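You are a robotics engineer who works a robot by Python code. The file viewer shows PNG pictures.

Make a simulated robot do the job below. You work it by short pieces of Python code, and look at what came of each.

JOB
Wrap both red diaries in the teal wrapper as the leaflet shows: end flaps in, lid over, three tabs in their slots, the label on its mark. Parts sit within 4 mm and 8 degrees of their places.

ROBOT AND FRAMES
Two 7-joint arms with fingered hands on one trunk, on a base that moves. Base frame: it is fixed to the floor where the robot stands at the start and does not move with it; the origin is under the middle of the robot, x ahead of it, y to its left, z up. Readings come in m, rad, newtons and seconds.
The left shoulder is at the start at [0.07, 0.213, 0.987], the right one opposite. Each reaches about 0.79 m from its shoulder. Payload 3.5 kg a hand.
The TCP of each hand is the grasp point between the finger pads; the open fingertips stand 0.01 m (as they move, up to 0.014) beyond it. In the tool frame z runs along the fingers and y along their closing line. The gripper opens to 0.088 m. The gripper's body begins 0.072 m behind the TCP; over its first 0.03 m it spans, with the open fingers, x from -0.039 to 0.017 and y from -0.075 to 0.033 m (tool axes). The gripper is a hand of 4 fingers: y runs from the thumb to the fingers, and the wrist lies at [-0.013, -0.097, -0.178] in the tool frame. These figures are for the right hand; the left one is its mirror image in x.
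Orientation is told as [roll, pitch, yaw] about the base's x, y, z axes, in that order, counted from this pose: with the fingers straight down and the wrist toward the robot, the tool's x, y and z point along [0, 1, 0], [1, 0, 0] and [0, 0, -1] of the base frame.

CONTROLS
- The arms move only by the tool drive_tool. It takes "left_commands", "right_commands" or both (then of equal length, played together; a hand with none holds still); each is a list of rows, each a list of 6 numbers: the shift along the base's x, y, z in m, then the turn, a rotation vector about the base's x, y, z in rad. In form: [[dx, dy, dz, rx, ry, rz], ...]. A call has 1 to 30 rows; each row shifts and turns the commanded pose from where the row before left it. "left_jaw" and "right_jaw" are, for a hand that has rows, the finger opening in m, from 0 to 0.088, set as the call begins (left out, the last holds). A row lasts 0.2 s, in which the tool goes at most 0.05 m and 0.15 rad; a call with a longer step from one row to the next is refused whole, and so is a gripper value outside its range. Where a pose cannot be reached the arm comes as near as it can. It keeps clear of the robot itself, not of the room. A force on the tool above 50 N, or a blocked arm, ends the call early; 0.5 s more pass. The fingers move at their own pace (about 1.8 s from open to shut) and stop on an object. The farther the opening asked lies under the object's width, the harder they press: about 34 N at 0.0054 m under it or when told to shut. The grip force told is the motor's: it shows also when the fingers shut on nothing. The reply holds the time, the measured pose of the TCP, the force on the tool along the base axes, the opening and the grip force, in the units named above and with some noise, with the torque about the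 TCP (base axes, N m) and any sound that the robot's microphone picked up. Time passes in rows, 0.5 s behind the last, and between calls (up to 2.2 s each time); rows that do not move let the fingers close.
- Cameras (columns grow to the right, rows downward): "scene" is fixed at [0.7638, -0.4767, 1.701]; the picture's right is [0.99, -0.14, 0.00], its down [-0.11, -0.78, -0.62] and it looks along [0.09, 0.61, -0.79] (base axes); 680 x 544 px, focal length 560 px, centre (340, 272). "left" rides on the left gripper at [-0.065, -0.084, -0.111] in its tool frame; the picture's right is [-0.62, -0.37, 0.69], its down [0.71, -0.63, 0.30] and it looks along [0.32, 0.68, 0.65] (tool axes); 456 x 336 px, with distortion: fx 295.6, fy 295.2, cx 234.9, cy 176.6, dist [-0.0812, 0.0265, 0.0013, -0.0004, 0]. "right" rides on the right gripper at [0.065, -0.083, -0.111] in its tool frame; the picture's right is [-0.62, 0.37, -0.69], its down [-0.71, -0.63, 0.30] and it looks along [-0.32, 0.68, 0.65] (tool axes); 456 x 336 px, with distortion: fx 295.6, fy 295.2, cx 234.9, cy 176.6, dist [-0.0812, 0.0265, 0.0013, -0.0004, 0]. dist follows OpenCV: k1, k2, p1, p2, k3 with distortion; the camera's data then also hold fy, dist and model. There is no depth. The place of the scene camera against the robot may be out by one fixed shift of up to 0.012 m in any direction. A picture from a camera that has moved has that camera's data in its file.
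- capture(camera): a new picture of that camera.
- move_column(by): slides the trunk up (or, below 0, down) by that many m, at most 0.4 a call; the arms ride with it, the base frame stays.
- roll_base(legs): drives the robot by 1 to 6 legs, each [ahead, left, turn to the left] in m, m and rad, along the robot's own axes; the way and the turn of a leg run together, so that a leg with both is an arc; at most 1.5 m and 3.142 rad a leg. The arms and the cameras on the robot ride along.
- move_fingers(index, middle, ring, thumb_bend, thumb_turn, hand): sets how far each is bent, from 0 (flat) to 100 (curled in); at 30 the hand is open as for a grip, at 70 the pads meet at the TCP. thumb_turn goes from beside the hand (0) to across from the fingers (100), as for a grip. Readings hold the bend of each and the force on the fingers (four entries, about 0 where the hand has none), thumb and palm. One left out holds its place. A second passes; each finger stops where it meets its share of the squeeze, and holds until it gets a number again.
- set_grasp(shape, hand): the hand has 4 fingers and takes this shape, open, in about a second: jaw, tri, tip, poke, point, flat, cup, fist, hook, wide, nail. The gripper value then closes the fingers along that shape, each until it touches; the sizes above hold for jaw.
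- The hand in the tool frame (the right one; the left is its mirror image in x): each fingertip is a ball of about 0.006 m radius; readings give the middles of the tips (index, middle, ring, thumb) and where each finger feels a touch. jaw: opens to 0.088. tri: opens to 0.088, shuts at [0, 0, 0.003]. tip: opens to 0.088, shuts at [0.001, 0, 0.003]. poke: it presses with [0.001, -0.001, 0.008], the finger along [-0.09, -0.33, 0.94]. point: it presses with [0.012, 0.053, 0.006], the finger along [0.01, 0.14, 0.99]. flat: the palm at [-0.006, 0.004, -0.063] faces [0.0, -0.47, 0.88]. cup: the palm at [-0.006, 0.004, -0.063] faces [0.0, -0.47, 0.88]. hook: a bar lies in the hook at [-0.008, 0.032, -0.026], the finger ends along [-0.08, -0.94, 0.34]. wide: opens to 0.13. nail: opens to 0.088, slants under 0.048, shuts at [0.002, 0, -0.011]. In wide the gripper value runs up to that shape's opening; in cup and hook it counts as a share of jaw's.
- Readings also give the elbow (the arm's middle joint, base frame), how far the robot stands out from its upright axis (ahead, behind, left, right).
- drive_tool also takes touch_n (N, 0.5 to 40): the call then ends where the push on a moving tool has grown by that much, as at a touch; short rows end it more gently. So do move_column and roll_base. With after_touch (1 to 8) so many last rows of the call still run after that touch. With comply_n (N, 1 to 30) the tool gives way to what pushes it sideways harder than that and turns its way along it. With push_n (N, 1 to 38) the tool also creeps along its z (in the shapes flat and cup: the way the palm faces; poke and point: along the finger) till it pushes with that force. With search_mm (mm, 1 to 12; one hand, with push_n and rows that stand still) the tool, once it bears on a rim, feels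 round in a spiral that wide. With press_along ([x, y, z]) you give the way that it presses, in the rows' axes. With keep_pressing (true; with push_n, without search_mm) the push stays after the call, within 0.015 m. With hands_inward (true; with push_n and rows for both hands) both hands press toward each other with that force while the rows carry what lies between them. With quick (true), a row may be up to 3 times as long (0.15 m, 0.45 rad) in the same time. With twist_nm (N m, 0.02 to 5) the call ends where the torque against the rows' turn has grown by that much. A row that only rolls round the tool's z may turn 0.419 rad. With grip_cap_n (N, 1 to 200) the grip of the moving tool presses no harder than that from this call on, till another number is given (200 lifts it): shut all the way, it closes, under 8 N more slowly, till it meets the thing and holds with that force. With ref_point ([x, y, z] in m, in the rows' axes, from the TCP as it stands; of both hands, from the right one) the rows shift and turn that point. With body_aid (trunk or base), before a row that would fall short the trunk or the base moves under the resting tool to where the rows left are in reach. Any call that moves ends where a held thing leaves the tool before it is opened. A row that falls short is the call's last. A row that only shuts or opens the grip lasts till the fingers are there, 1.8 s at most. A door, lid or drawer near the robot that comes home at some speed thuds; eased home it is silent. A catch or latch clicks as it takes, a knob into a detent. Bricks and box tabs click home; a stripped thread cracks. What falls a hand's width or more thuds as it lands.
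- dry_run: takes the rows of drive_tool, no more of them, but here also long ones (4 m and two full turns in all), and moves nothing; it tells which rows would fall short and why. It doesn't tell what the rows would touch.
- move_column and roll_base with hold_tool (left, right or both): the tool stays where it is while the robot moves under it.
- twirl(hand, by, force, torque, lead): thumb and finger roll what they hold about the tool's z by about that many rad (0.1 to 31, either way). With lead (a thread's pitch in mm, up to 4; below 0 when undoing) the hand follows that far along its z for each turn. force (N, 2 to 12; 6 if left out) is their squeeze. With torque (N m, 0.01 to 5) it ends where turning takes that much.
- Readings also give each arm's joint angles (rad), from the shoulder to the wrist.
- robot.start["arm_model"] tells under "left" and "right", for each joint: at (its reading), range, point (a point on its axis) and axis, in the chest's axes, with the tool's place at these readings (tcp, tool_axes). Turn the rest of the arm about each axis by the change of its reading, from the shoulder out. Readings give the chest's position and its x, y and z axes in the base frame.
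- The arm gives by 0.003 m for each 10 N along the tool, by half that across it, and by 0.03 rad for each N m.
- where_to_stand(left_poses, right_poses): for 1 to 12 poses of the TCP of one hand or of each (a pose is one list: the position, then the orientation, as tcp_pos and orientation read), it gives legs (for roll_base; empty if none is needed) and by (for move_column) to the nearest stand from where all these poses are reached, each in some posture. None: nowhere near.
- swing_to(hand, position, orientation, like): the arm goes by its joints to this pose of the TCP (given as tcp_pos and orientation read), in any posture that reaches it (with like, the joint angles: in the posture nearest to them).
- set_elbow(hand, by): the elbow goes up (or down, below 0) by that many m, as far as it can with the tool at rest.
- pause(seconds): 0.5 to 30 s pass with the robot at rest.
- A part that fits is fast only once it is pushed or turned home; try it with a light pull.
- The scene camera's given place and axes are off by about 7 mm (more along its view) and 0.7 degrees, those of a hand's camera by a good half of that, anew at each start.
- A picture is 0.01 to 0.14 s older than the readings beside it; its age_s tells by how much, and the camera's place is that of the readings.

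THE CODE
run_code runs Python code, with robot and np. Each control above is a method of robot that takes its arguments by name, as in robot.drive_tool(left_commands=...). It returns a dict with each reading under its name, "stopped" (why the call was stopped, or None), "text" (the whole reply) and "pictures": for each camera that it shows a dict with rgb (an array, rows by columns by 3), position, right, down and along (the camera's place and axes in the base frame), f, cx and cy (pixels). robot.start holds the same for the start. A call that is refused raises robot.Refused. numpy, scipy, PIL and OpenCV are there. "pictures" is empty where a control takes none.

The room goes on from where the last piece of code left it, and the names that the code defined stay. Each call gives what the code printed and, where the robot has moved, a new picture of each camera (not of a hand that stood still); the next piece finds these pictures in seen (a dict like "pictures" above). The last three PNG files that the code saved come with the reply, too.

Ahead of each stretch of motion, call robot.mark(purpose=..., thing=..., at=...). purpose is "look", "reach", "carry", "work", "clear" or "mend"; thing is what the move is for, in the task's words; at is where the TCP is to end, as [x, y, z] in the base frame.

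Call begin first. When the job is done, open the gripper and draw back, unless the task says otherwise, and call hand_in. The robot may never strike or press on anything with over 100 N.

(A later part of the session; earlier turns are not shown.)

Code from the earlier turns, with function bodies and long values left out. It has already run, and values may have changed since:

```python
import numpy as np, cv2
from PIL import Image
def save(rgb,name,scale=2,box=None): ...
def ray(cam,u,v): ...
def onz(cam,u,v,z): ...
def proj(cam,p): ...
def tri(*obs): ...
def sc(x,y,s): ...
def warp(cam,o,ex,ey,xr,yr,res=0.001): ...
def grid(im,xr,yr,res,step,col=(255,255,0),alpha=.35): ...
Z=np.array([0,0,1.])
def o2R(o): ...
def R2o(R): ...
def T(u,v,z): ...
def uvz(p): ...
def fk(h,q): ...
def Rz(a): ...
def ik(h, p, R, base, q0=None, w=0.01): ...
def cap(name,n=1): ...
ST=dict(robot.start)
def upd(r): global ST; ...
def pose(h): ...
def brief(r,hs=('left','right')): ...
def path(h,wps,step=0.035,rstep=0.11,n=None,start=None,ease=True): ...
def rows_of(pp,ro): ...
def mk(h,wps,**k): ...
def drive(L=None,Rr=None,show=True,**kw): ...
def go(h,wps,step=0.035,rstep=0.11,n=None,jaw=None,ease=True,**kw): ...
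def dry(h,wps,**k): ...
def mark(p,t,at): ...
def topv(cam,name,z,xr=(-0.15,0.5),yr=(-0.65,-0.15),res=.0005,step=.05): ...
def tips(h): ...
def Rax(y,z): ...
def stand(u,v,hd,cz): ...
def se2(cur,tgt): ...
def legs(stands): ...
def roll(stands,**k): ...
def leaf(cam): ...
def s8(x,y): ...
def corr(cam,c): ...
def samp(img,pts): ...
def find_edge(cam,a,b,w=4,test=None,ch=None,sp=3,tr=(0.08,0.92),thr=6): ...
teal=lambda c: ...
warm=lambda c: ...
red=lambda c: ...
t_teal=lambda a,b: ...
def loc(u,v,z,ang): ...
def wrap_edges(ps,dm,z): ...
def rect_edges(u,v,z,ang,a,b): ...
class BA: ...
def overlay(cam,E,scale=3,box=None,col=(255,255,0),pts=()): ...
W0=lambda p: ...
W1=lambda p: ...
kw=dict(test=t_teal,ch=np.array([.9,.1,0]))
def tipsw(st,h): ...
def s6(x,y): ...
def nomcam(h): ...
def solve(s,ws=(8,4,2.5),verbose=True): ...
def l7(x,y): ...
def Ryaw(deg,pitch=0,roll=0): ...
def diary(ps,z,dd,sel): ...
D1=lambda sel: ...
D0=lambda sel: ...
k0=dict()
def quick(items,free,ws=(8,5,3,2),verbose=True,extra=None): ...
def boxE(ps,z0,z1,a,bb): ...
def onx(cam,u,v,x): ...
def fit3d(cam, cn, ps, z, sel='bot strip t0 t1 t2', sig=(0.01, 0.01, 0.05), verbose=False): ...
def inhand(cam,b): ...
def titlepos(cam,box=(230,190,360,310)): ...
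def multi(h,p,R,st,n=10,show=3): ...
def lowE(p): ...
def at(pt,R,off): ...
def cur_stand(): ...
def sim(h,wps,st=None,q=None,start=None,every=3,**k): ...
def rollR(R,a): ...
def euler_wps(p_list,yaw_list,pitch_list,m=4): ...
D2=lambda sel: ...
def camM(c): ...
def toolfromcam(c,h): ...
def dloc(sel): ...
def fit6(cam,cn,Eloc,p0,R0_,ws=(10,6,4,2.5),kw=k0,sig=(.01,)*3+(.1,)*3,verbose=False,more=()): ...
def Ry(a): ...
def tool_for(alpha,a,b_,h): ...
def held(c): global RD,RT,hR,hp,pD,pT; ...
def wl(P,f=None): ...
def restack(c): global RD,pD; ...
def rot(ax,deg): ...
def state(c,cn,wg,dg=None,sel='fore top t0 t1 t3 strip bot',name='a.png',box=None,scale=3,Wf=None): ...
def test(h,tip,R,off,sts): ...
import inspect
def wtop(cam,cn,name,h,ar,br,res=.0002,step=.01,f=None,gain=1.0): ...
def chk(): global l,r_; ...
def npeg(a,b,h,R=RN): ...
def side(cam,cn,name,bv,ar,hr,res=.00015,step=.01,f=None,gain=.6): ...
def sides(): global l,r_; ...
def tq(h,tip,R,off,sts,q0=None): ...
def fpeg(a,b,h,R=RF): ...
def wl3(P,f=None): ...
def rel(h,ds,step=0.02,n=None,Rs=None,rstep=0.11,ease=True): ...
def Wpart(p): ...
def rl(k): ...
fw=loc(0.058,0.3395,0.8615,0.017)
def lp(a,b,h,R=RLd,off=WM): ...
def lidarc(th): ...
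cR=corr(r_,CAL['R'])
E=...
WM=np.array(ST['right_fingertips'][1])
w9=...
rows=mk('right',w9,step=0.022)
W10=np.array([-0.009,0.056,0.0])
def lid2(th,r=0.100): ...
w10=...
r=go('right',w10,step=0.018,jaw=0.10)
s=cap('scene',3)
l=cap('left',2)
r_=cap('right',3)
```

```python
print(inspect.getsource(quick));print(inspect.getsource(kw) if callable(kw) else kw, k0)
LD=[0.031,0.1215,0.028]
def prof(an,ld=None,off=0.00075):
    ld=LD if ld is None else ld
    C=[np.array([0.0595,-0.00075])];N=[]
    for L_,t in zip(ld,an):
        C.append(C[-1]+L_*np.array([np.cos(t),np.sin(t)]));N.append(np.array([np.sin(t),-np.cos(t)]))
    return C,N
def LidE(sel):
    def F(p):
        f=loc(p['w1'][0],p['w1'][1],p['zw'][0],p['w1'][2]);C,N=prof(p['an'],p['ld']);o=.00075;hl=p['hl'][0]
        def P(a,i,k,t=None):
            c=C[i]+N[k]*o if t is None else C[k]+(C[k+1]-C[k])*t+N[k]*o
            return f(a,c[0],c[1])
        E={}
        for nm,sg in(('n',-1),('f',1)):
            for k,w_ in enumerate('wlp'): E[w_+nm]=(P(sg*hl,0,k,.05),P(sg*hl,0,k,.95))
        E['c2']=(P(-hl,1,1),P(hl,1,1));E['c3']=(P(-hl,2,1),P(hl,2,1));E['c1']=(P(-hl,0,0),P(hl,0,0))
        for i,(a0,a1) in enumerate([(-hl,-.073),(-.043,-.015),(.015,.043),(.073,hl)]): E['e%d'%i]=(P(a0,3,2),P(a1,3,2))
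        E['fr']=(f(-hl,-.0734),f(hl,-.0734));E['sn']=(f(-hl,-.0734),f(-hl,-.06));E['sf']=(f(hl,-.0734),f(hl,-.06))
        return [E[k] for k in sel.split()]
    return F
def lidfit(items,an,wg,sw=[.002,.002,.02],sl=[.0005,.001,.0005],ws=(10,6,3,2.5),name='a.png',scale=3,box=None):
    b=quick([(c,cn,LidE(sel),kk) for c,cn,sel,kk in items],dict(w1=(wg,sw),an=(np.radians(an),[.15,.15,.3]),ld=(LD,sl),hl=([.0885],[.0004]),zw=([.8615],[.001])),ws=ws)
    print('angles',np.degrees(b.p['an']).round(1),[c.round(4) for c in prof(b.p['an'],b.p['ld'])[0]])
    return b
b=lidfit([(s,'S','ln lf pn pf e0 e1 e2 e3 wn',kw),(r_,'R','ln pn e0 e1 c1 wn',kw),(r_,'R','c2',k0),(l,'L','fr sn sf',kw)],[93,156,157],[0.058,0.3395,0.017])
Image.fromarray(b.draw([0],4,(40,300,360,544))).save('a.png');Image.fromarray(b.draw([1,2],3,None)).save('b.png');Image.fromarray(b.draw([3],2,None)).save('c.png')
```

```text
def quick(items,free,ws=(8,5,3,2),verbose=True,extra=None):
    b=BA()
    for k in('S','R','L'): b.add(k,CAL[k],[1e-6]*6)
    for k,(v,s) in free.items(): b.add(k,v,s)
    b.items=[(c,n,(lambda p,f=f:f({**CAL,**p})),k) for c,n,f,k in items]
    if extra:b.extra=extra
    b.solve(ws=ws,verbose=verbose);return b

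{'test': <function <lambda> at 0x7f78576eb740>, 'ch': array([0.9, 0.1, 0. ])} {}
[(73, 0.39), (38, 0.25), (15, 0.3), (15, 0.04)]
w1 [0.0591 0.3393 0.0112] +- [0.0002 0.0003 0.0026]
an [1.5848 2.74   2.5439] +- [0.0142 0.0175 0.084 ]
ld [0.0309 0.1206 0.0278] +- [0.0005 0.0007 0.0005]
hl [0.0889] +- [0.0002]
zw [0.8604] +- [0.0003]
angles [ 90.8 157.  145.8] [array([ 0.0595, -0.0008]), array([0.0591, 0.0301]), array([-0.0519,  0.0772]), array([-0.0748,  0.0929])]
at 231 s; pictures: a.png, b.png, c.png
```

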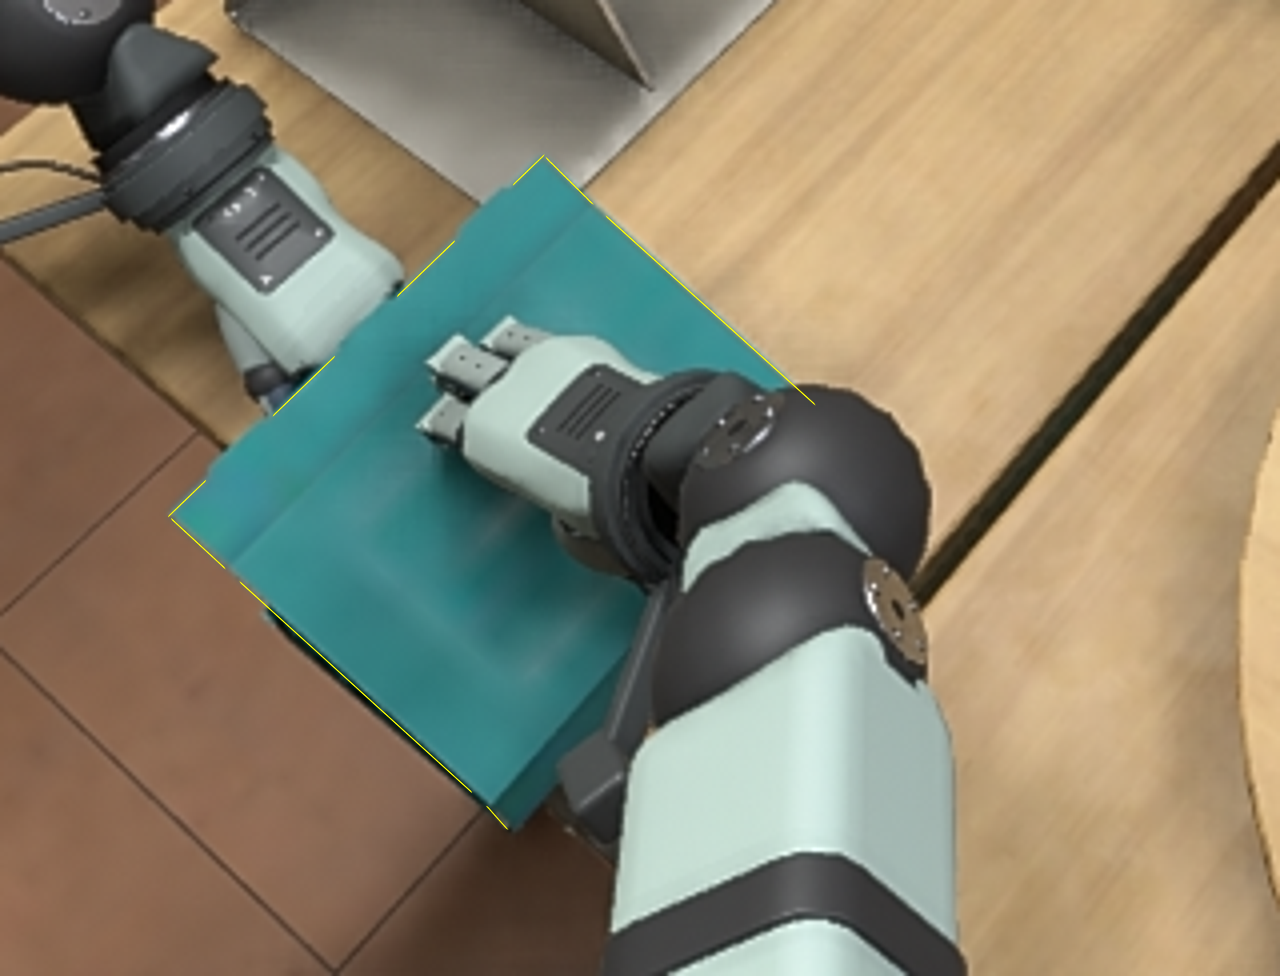

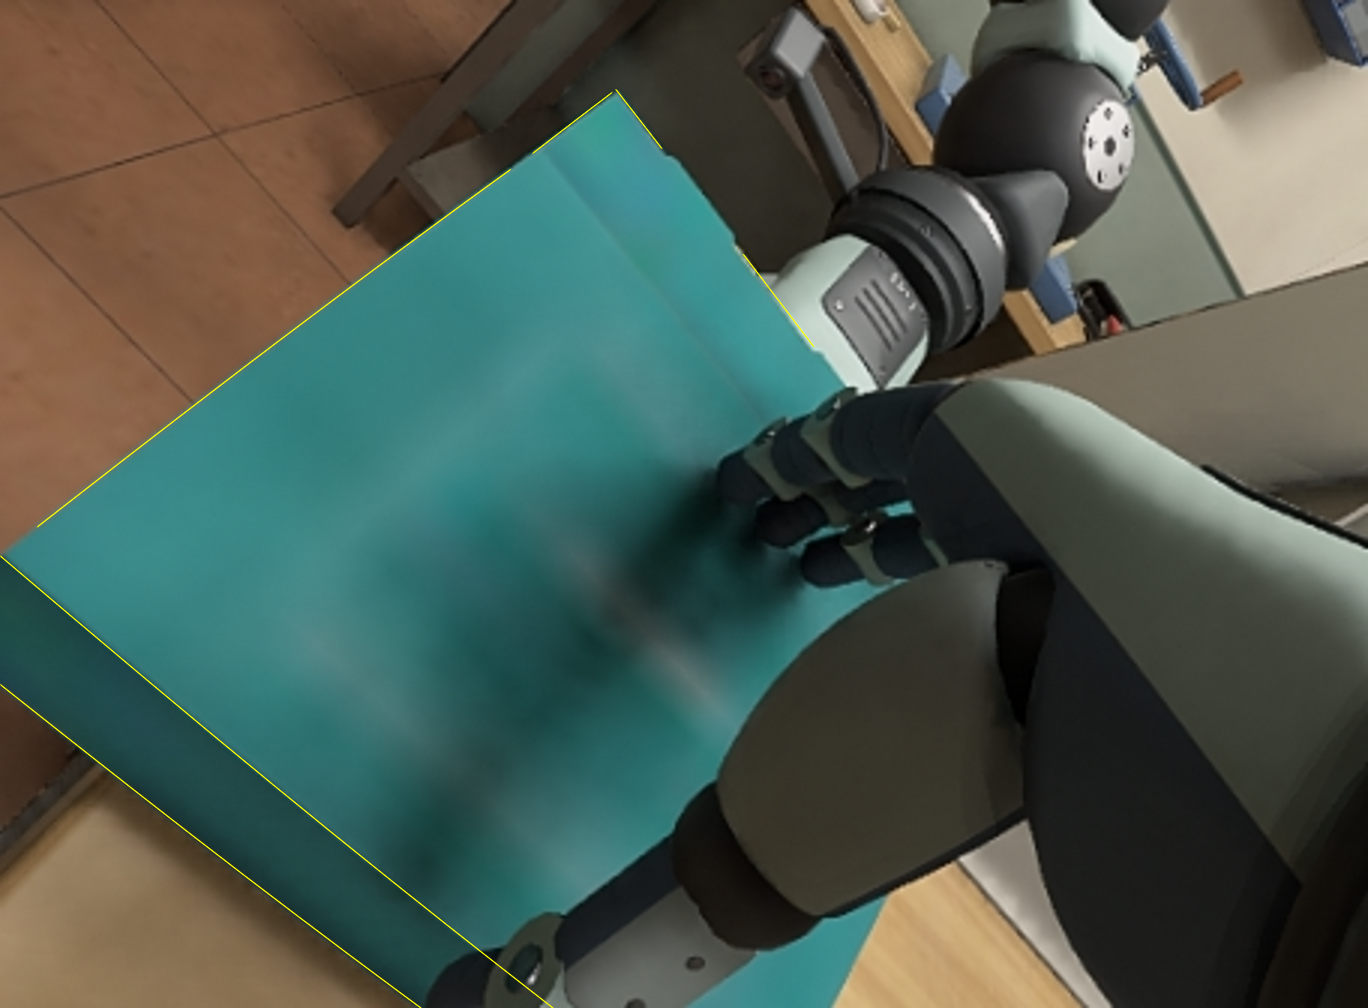

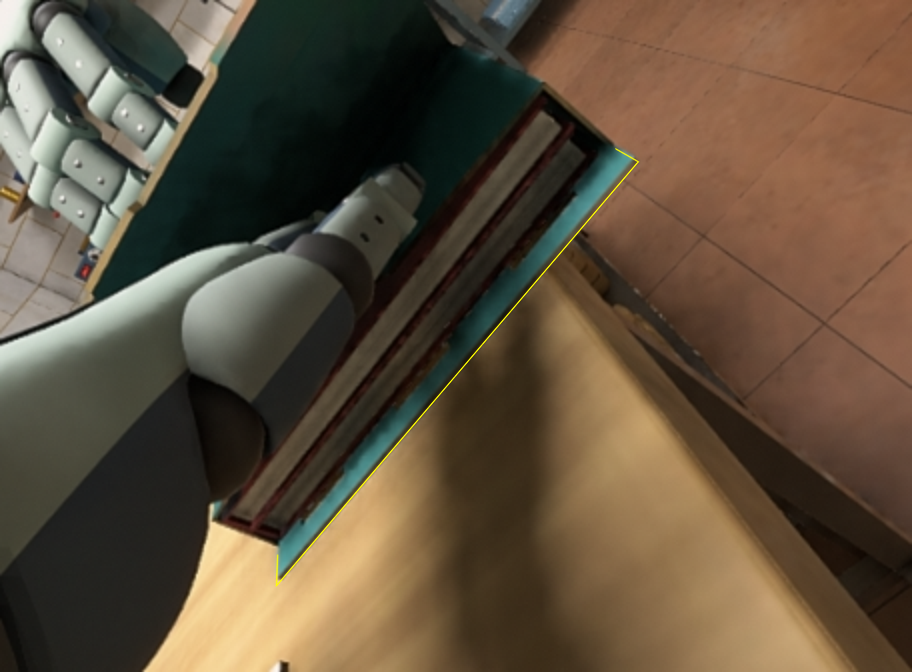

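```python
fw=loc(0.0585,0.3393,0.8615,0.013);e1=fw(1,0)-fw(0,0);e2=fw(0,1)-fw(0,0)
print(wl3(tips('left'),fw),wl3(tips('right'),fw))
LA,_=rel('left',[(0,-0.004,0.006),(0.001,-0.05,0.008),(0.002,-0.091,0.012)],n=6)
pL,RLm=pose('left');pL2=pL+0.002*e1-0.091*e2+0.012*Z
w11=[(pL2-0.001*e2+0.014*Z,RLm),(pL2+0.022*e2+0.012*Z,RLm)]
LB=mk('left',w11,start=(pL2,RLm),n=5)
RB,pe=rel('right',[(0,-0.008,-0.02),(0,-0.0135,-0.039)],n=5)
mark('work','lid of the teal wrapper',pe)
r=drive(LA+[[0.]*6]*1+LB,[[0.]*6]*4+RB)
print(wl3(tips('left'),fw),wl3(tips('right'),fw),r.get('right_touch'))
s=cap('scene',3); l=cap('left',3); r_=cap('right',3)
save(s['rgb'],'s.png',4,(0,280,340,544)); save(r_['rgb'],'r.png',3); save(l['rgb'],'l.png',3)
```

```text
[[-0.0209 -0.0259  0.0314]
 [-0.0035 -0.0171  0.0293]
 [ 0.016  -0.0235  0.0355]
 [-0.0447 -0.0633  0.0435]] [[-0.0106 -0.0278  0.0795]
 [ 0.0033 -0.0302  0.0793]
 [ 0.0179 -0.0299  0.0811]
 [-0.0051  0.0811  0.0596]]
t 233.8 stopped: None
  left uvz [0.0502 0.1686 0.8754] ori [-0.008, -0.202, -0.802] F [0.2, 0.1, -0.2] T [-0.05, 0.02, -0.02] w 0.0002 gf 0.0 ff [0.1, 0.1, 0.1, 0.0, 0.0, 0.1] q [2.039, 0.805, 0.764, 1.616, 0.284, -0.819, -1.944]
  right uvz [0.0549 0.3502 0.8904] ori [0.0, -0.175, 2.377] F [0.4, 0.8, 0.8] T [-0.01, 0.03, 0.0] w 0.0925 gf 2.2 ff [0.0, 0.7, 0.1, 0.0, 0.1, 0.1] q [1.991, 0.494, 0.892, 1.625, 0.195, -0.59, -1.648]
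  > left joints allow a turn about the tool's z of: [2.269, -5.236]
  > right joints allow a turn about the tool's z of: [2.967, -2.269]
[[-0.0183 -0.095   0.0517]
 [ 0.0011 -0.0868  0.0473]
 [ 0.0187 -0.0942  0.0498]
 [-0.0409 -0.1326  0.0634]] [[-0.009  -0.0373  0.0354]
 [ 0.0043 -0.0402  0.0351]
 [ 0.0194 -0.038   0.0373]
 [-0.0034  0.0539  0.0173]] [None, [-0.0084, 0.053, 0.0076], None, None]
at 234 s; pictures: scene, right, left, s.png, r.png, l.png
```

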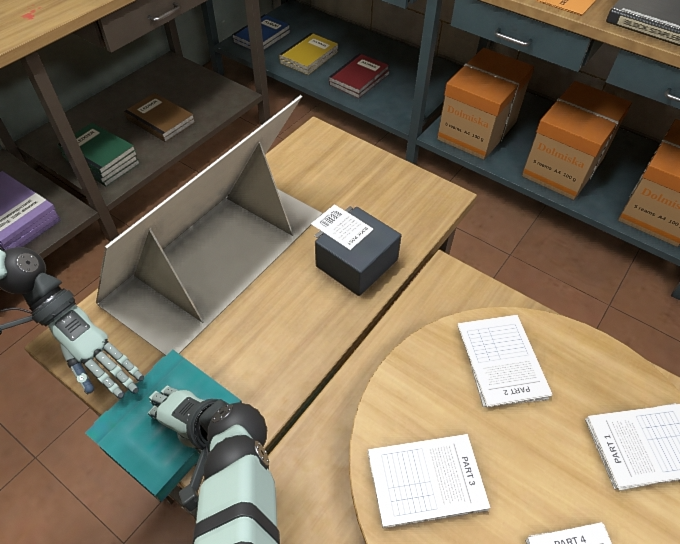

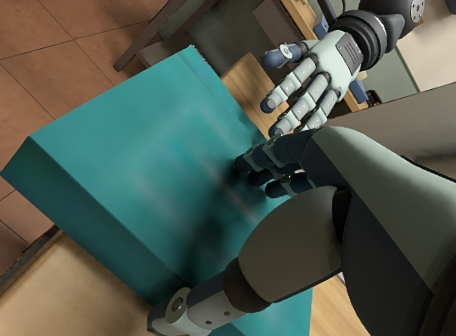

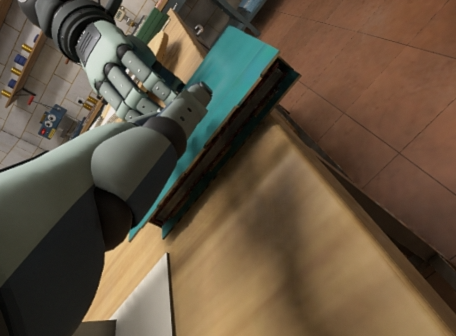

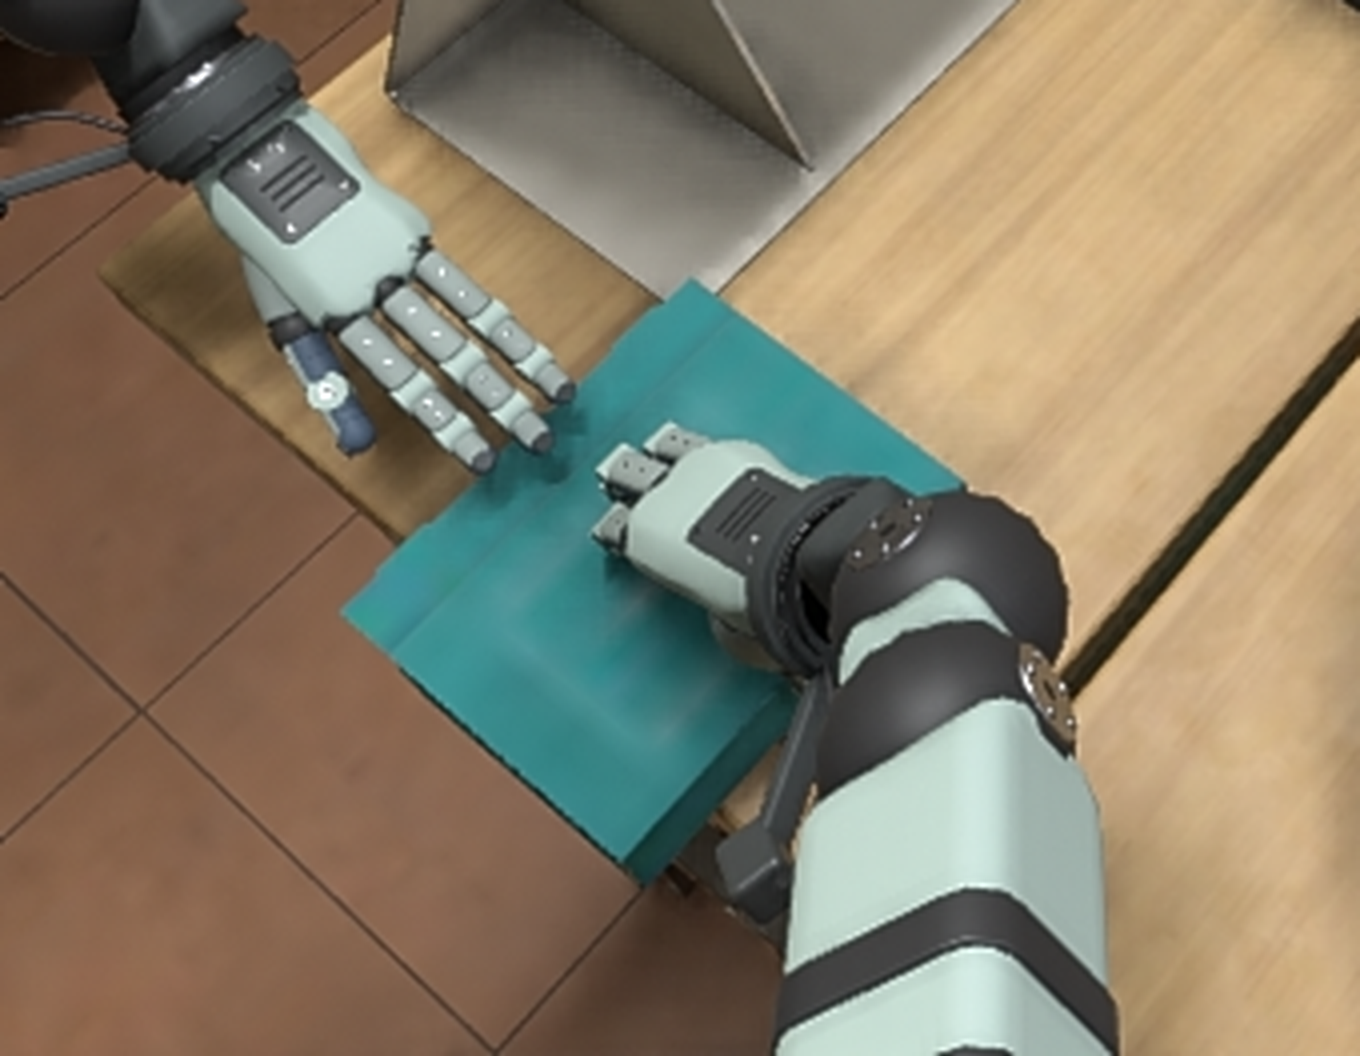

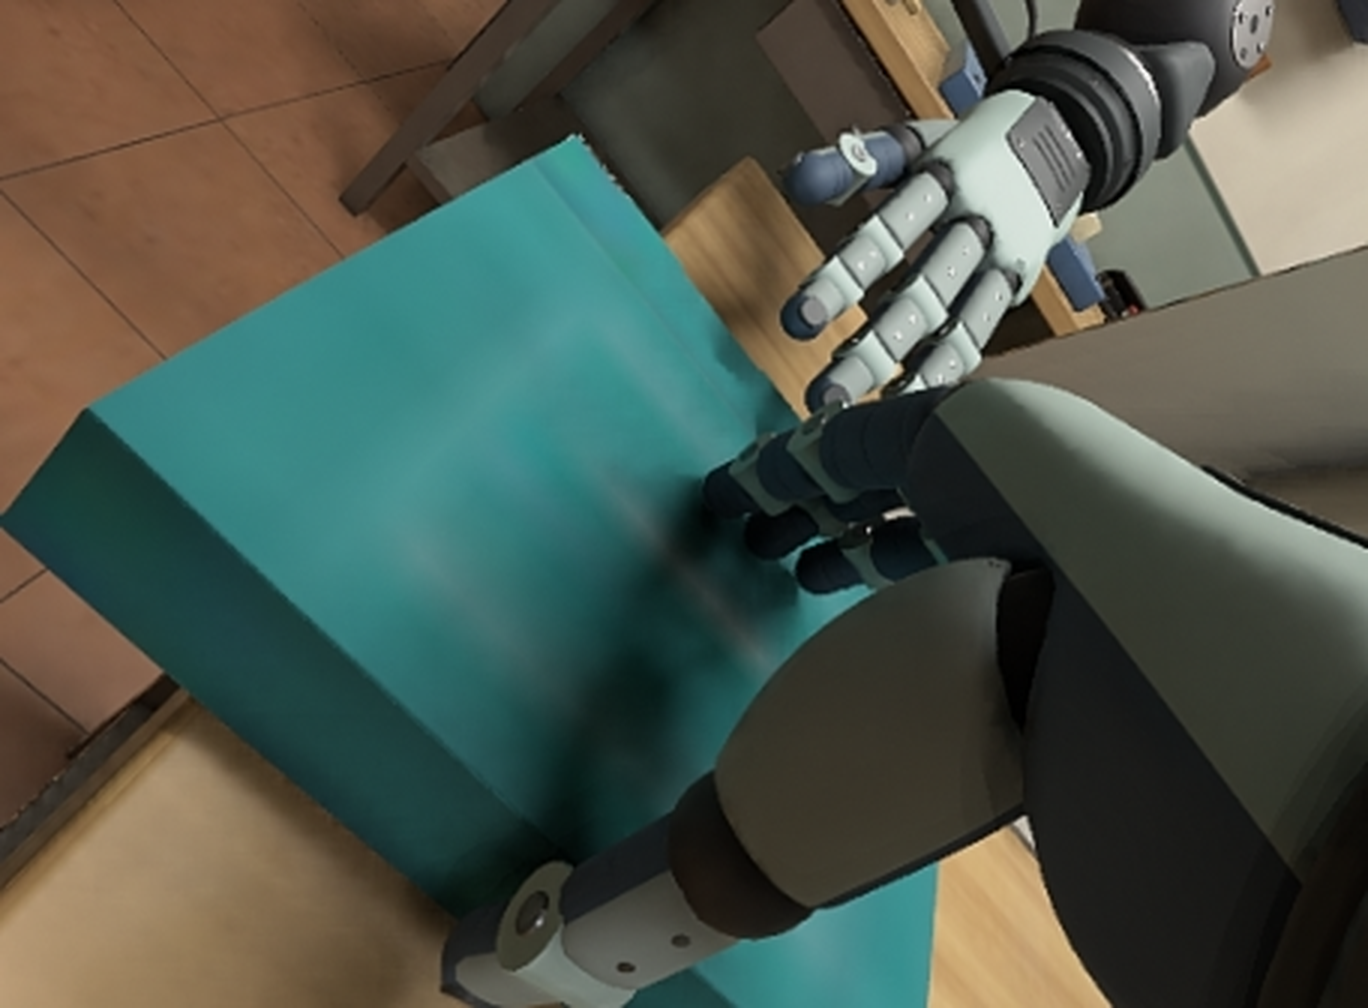

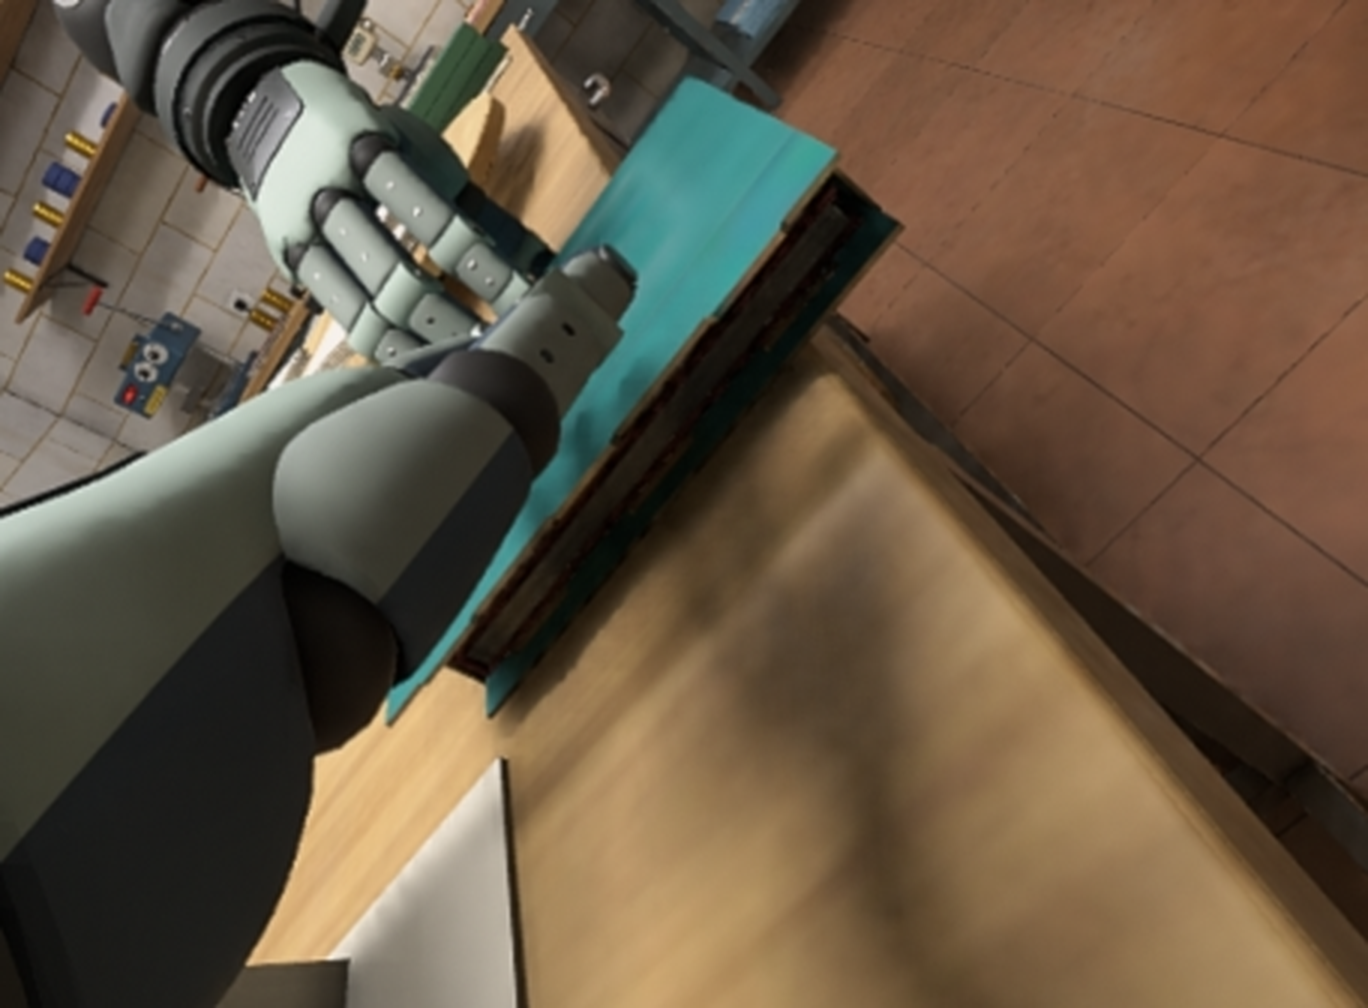

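```python
print(ST['right_fingertips'],ST['right_bend'],ST['right_finger forces'])
b=lidfit([(s,'S','ln lf pn pf e0 e1 e2 e3 wn',kw),(r_,'R','ln pn e1 c1 wn',kw),(r_,'R','c2',k0),(l,'L','ln pn pf sn sf',kw)],[93,180,180],[0.0585,0.327,0.013],sw=[.004,.008,.04])
Image.fromarray(b.draw([0],4,(40,300,360,544))).save('a.png');Image.fromarray(b.draw([1,2],3,None)).save('b.png');Image.fromarray(b.draw([3],3,None)).save('c.png')
```

```text
[[0.0049, 0.0485, 0.002], [-0.0085, 0.0512, 0.0028], [-0.0235, 0.0493, 0.0002], [0.0, -0.0444, 0.0039]] [32.0, 30.0, 32.0, 34.0, 98.0] [0.0, 0.7, 0.1, 0.0, 0.1, 0.1]
[(64, 0.2), (44, 0.38), (15, 0.52), (8, 1.64)]
w1 [0.0586 0.3268 0.0059] +- [0.0002 0.0004 0.0029]
an [1.5857 3.1388 3.1064] +- [0.0164 0.0132 0.0572]
ld [0.0308 0.1207 0.0278] +- [0.0005 0.0007 0.0005]
hl [0.0888] +- [0.0002]
zw [0.861] +- [0.0006]
angles [ 90.9 179.8 178. ] [array([ 0.0595, -0.0008]), array([0.059 , 0.0301]), array([-0.0617,  0.0304]), array([-0.0895,  0.0314])]
at 234 s; pictures: a.png, b.png, c.png
```

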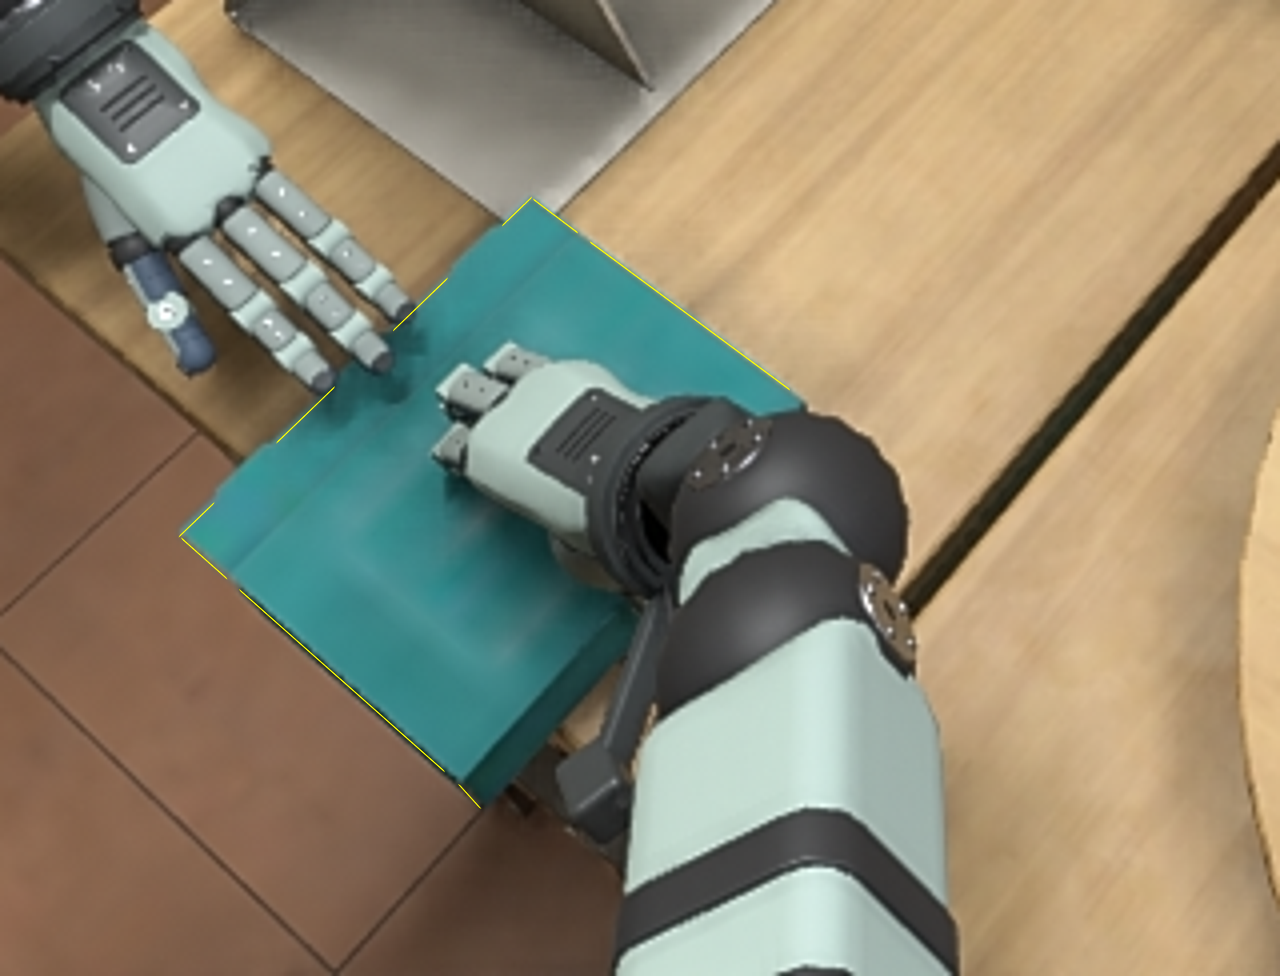

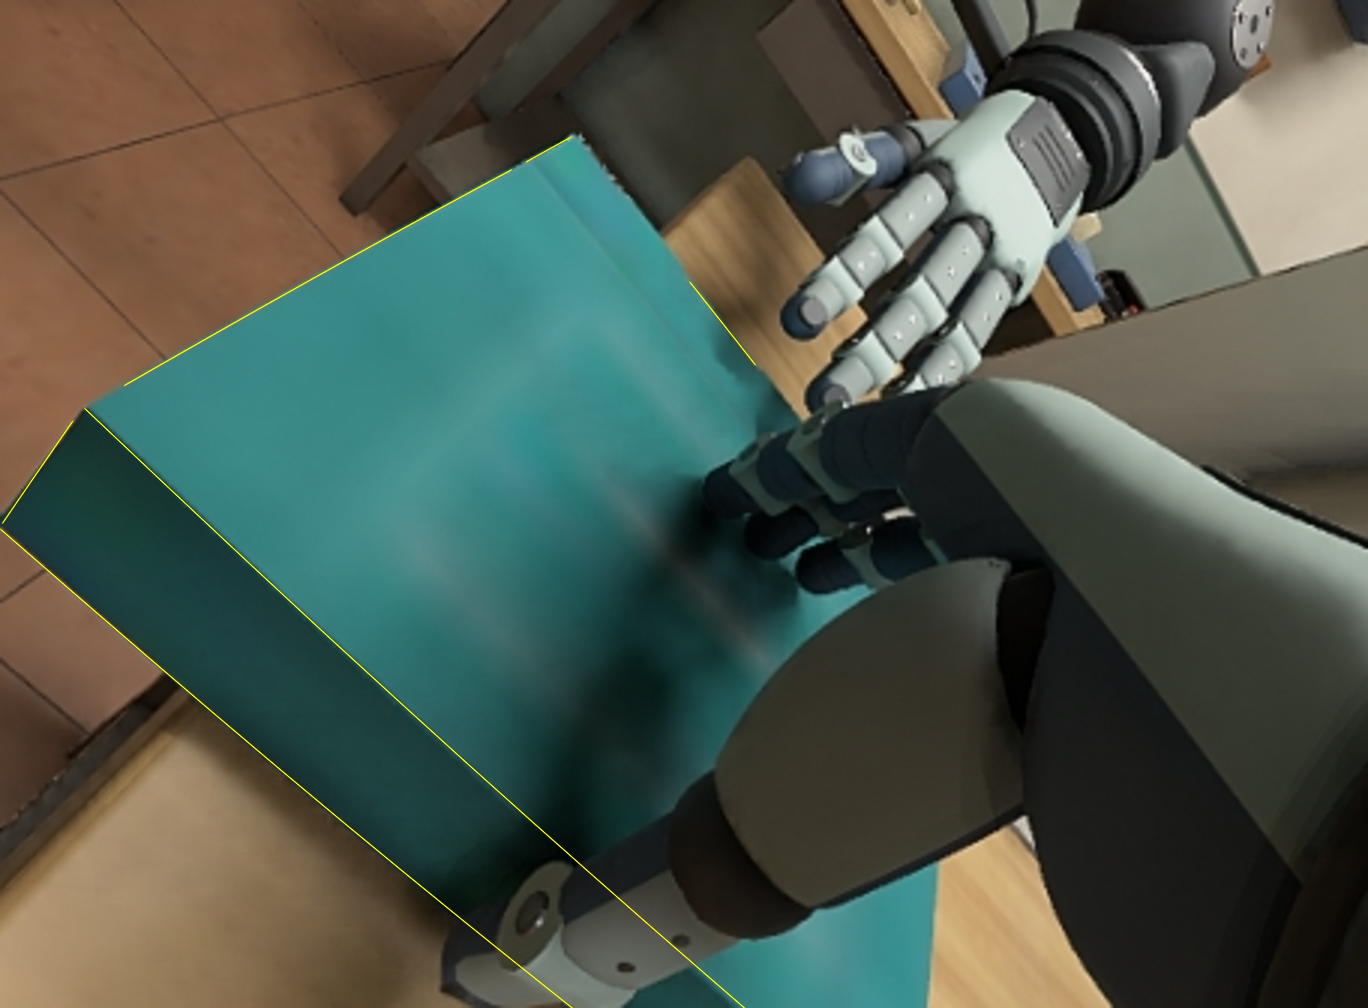

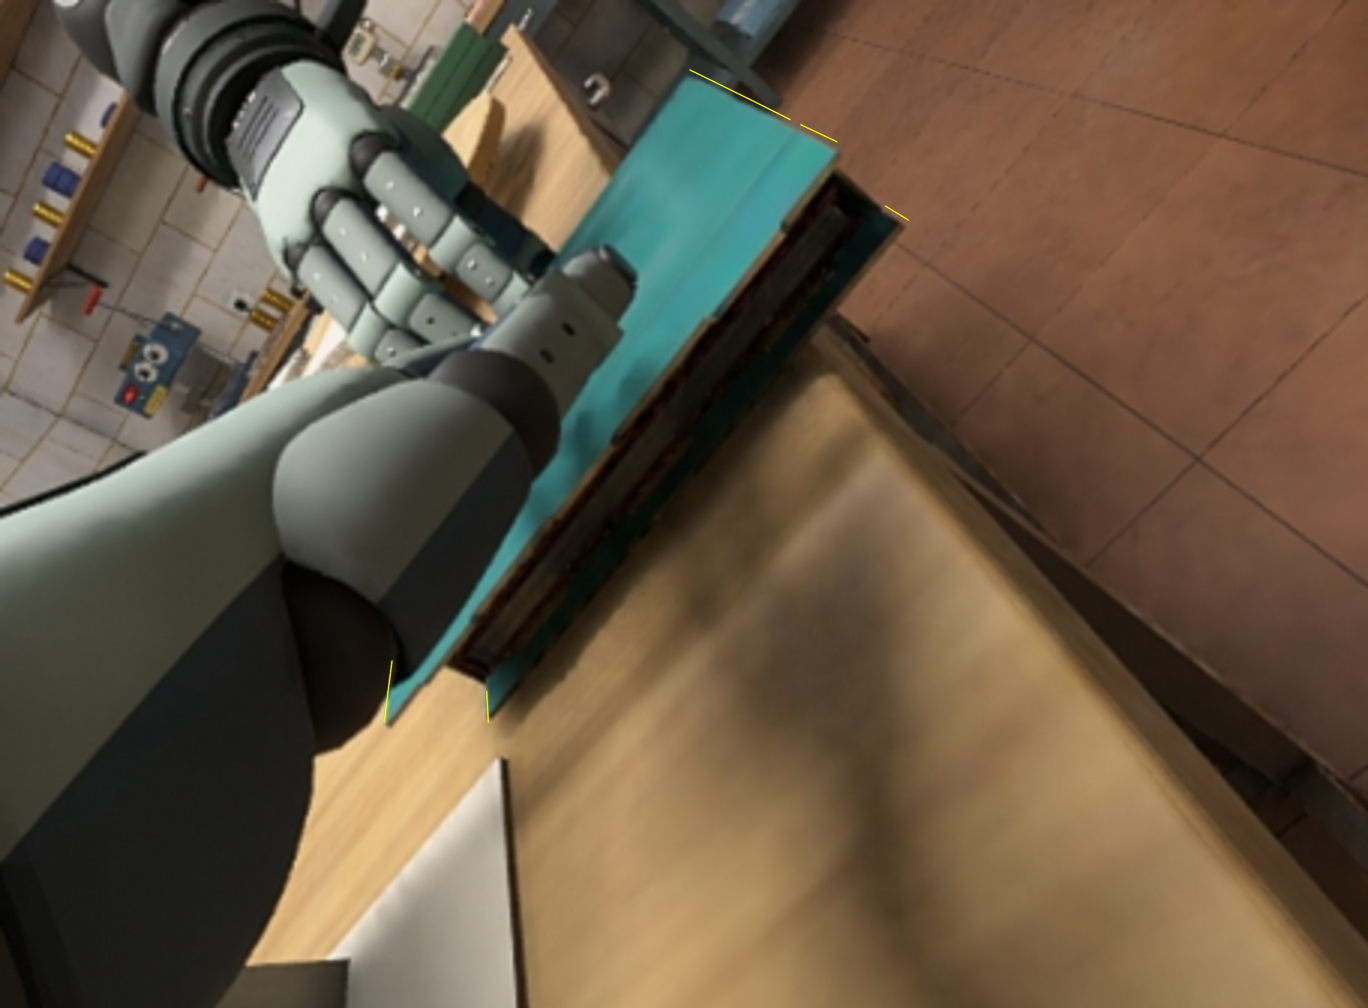

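```python
fw=loc(0.0586,0.3268,0.8615,0.006);e1=fw(1,0)-fw(0,0);e2=fw(0,1)-fw(0,0)
m=wl3(tips('left'),fw)[1];print(m)
def fp(phi,r=0.020,C=(-0.0617,0.0278)):
    t=np.radians(phi);return C[0]-r*np.cos(t)-0.0072*np.sin(t),C[1]-r*np.sin(t)+0.0072*np.cos(t)
pts=[(-0.081,0.039),fp(10),fp(30),fp(45),fp(60)]
rows,pe=rel('left',[(0,b_-m[1],h_-m[2]) for b_,h_ in pts],n=8)
mark('work','front flap with the three tabs',pe)
r=drive(rows)
print(wl3(tips('left'),fw),wl3(tips('right'),fw),r.get('left_touch'),r['right_contact_force'],r['right_finger forces'])
s=cap('scene',3); l=cap('left',3); r_=cap('right',3)
save(s['rgb'],'s.png',4,(0,280,340,544)); save(l['rgb'],'l.png',5,(100,20,340,260))
```

```text
[ 0.0003 -0.0743  0.0473]
t 236.1 stopped: None
  left uvz [0.0501 0.1641 0.8475] ori [0.001, -0.216, -0.806] F [-1.0, 1.8, 4.5] T [-0.31, -0.32, 0.02] w 0.0002 gf 0.1 ff [0.0, 4.6, 0.0, 0.0, 0.1, 0.1] q [1.963, 0.803, 0.747, 1.588, 0.225, -0.798, -1.983]
  > left joints allow a turn about the tool's z of: [2.269, -5.236]
[[-0.0196 -0.0874  0.0248]
 [-0.0015 -0.0792  0.0201]
 [ 0.0172 -0.0861  0.023 ]
 [-0.0425 -0.125   0.0357]] [[-0.0092 -0.0305  0.0385]
 [ 0.0042 -0.0313  0.0377]
 [ 0.0181 -0.0315  0.0414]
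 [-0.0028  0.0796  0.0209]] [None, [0.0086, 0.0907, -0.013], None, None] [0.4, 0.6, 0.0] [0.0, 0.0, 0.1, 0.1, 0.0, 0.0]
at 236 s; pictures: scene, right, left, s.png, l.png
```

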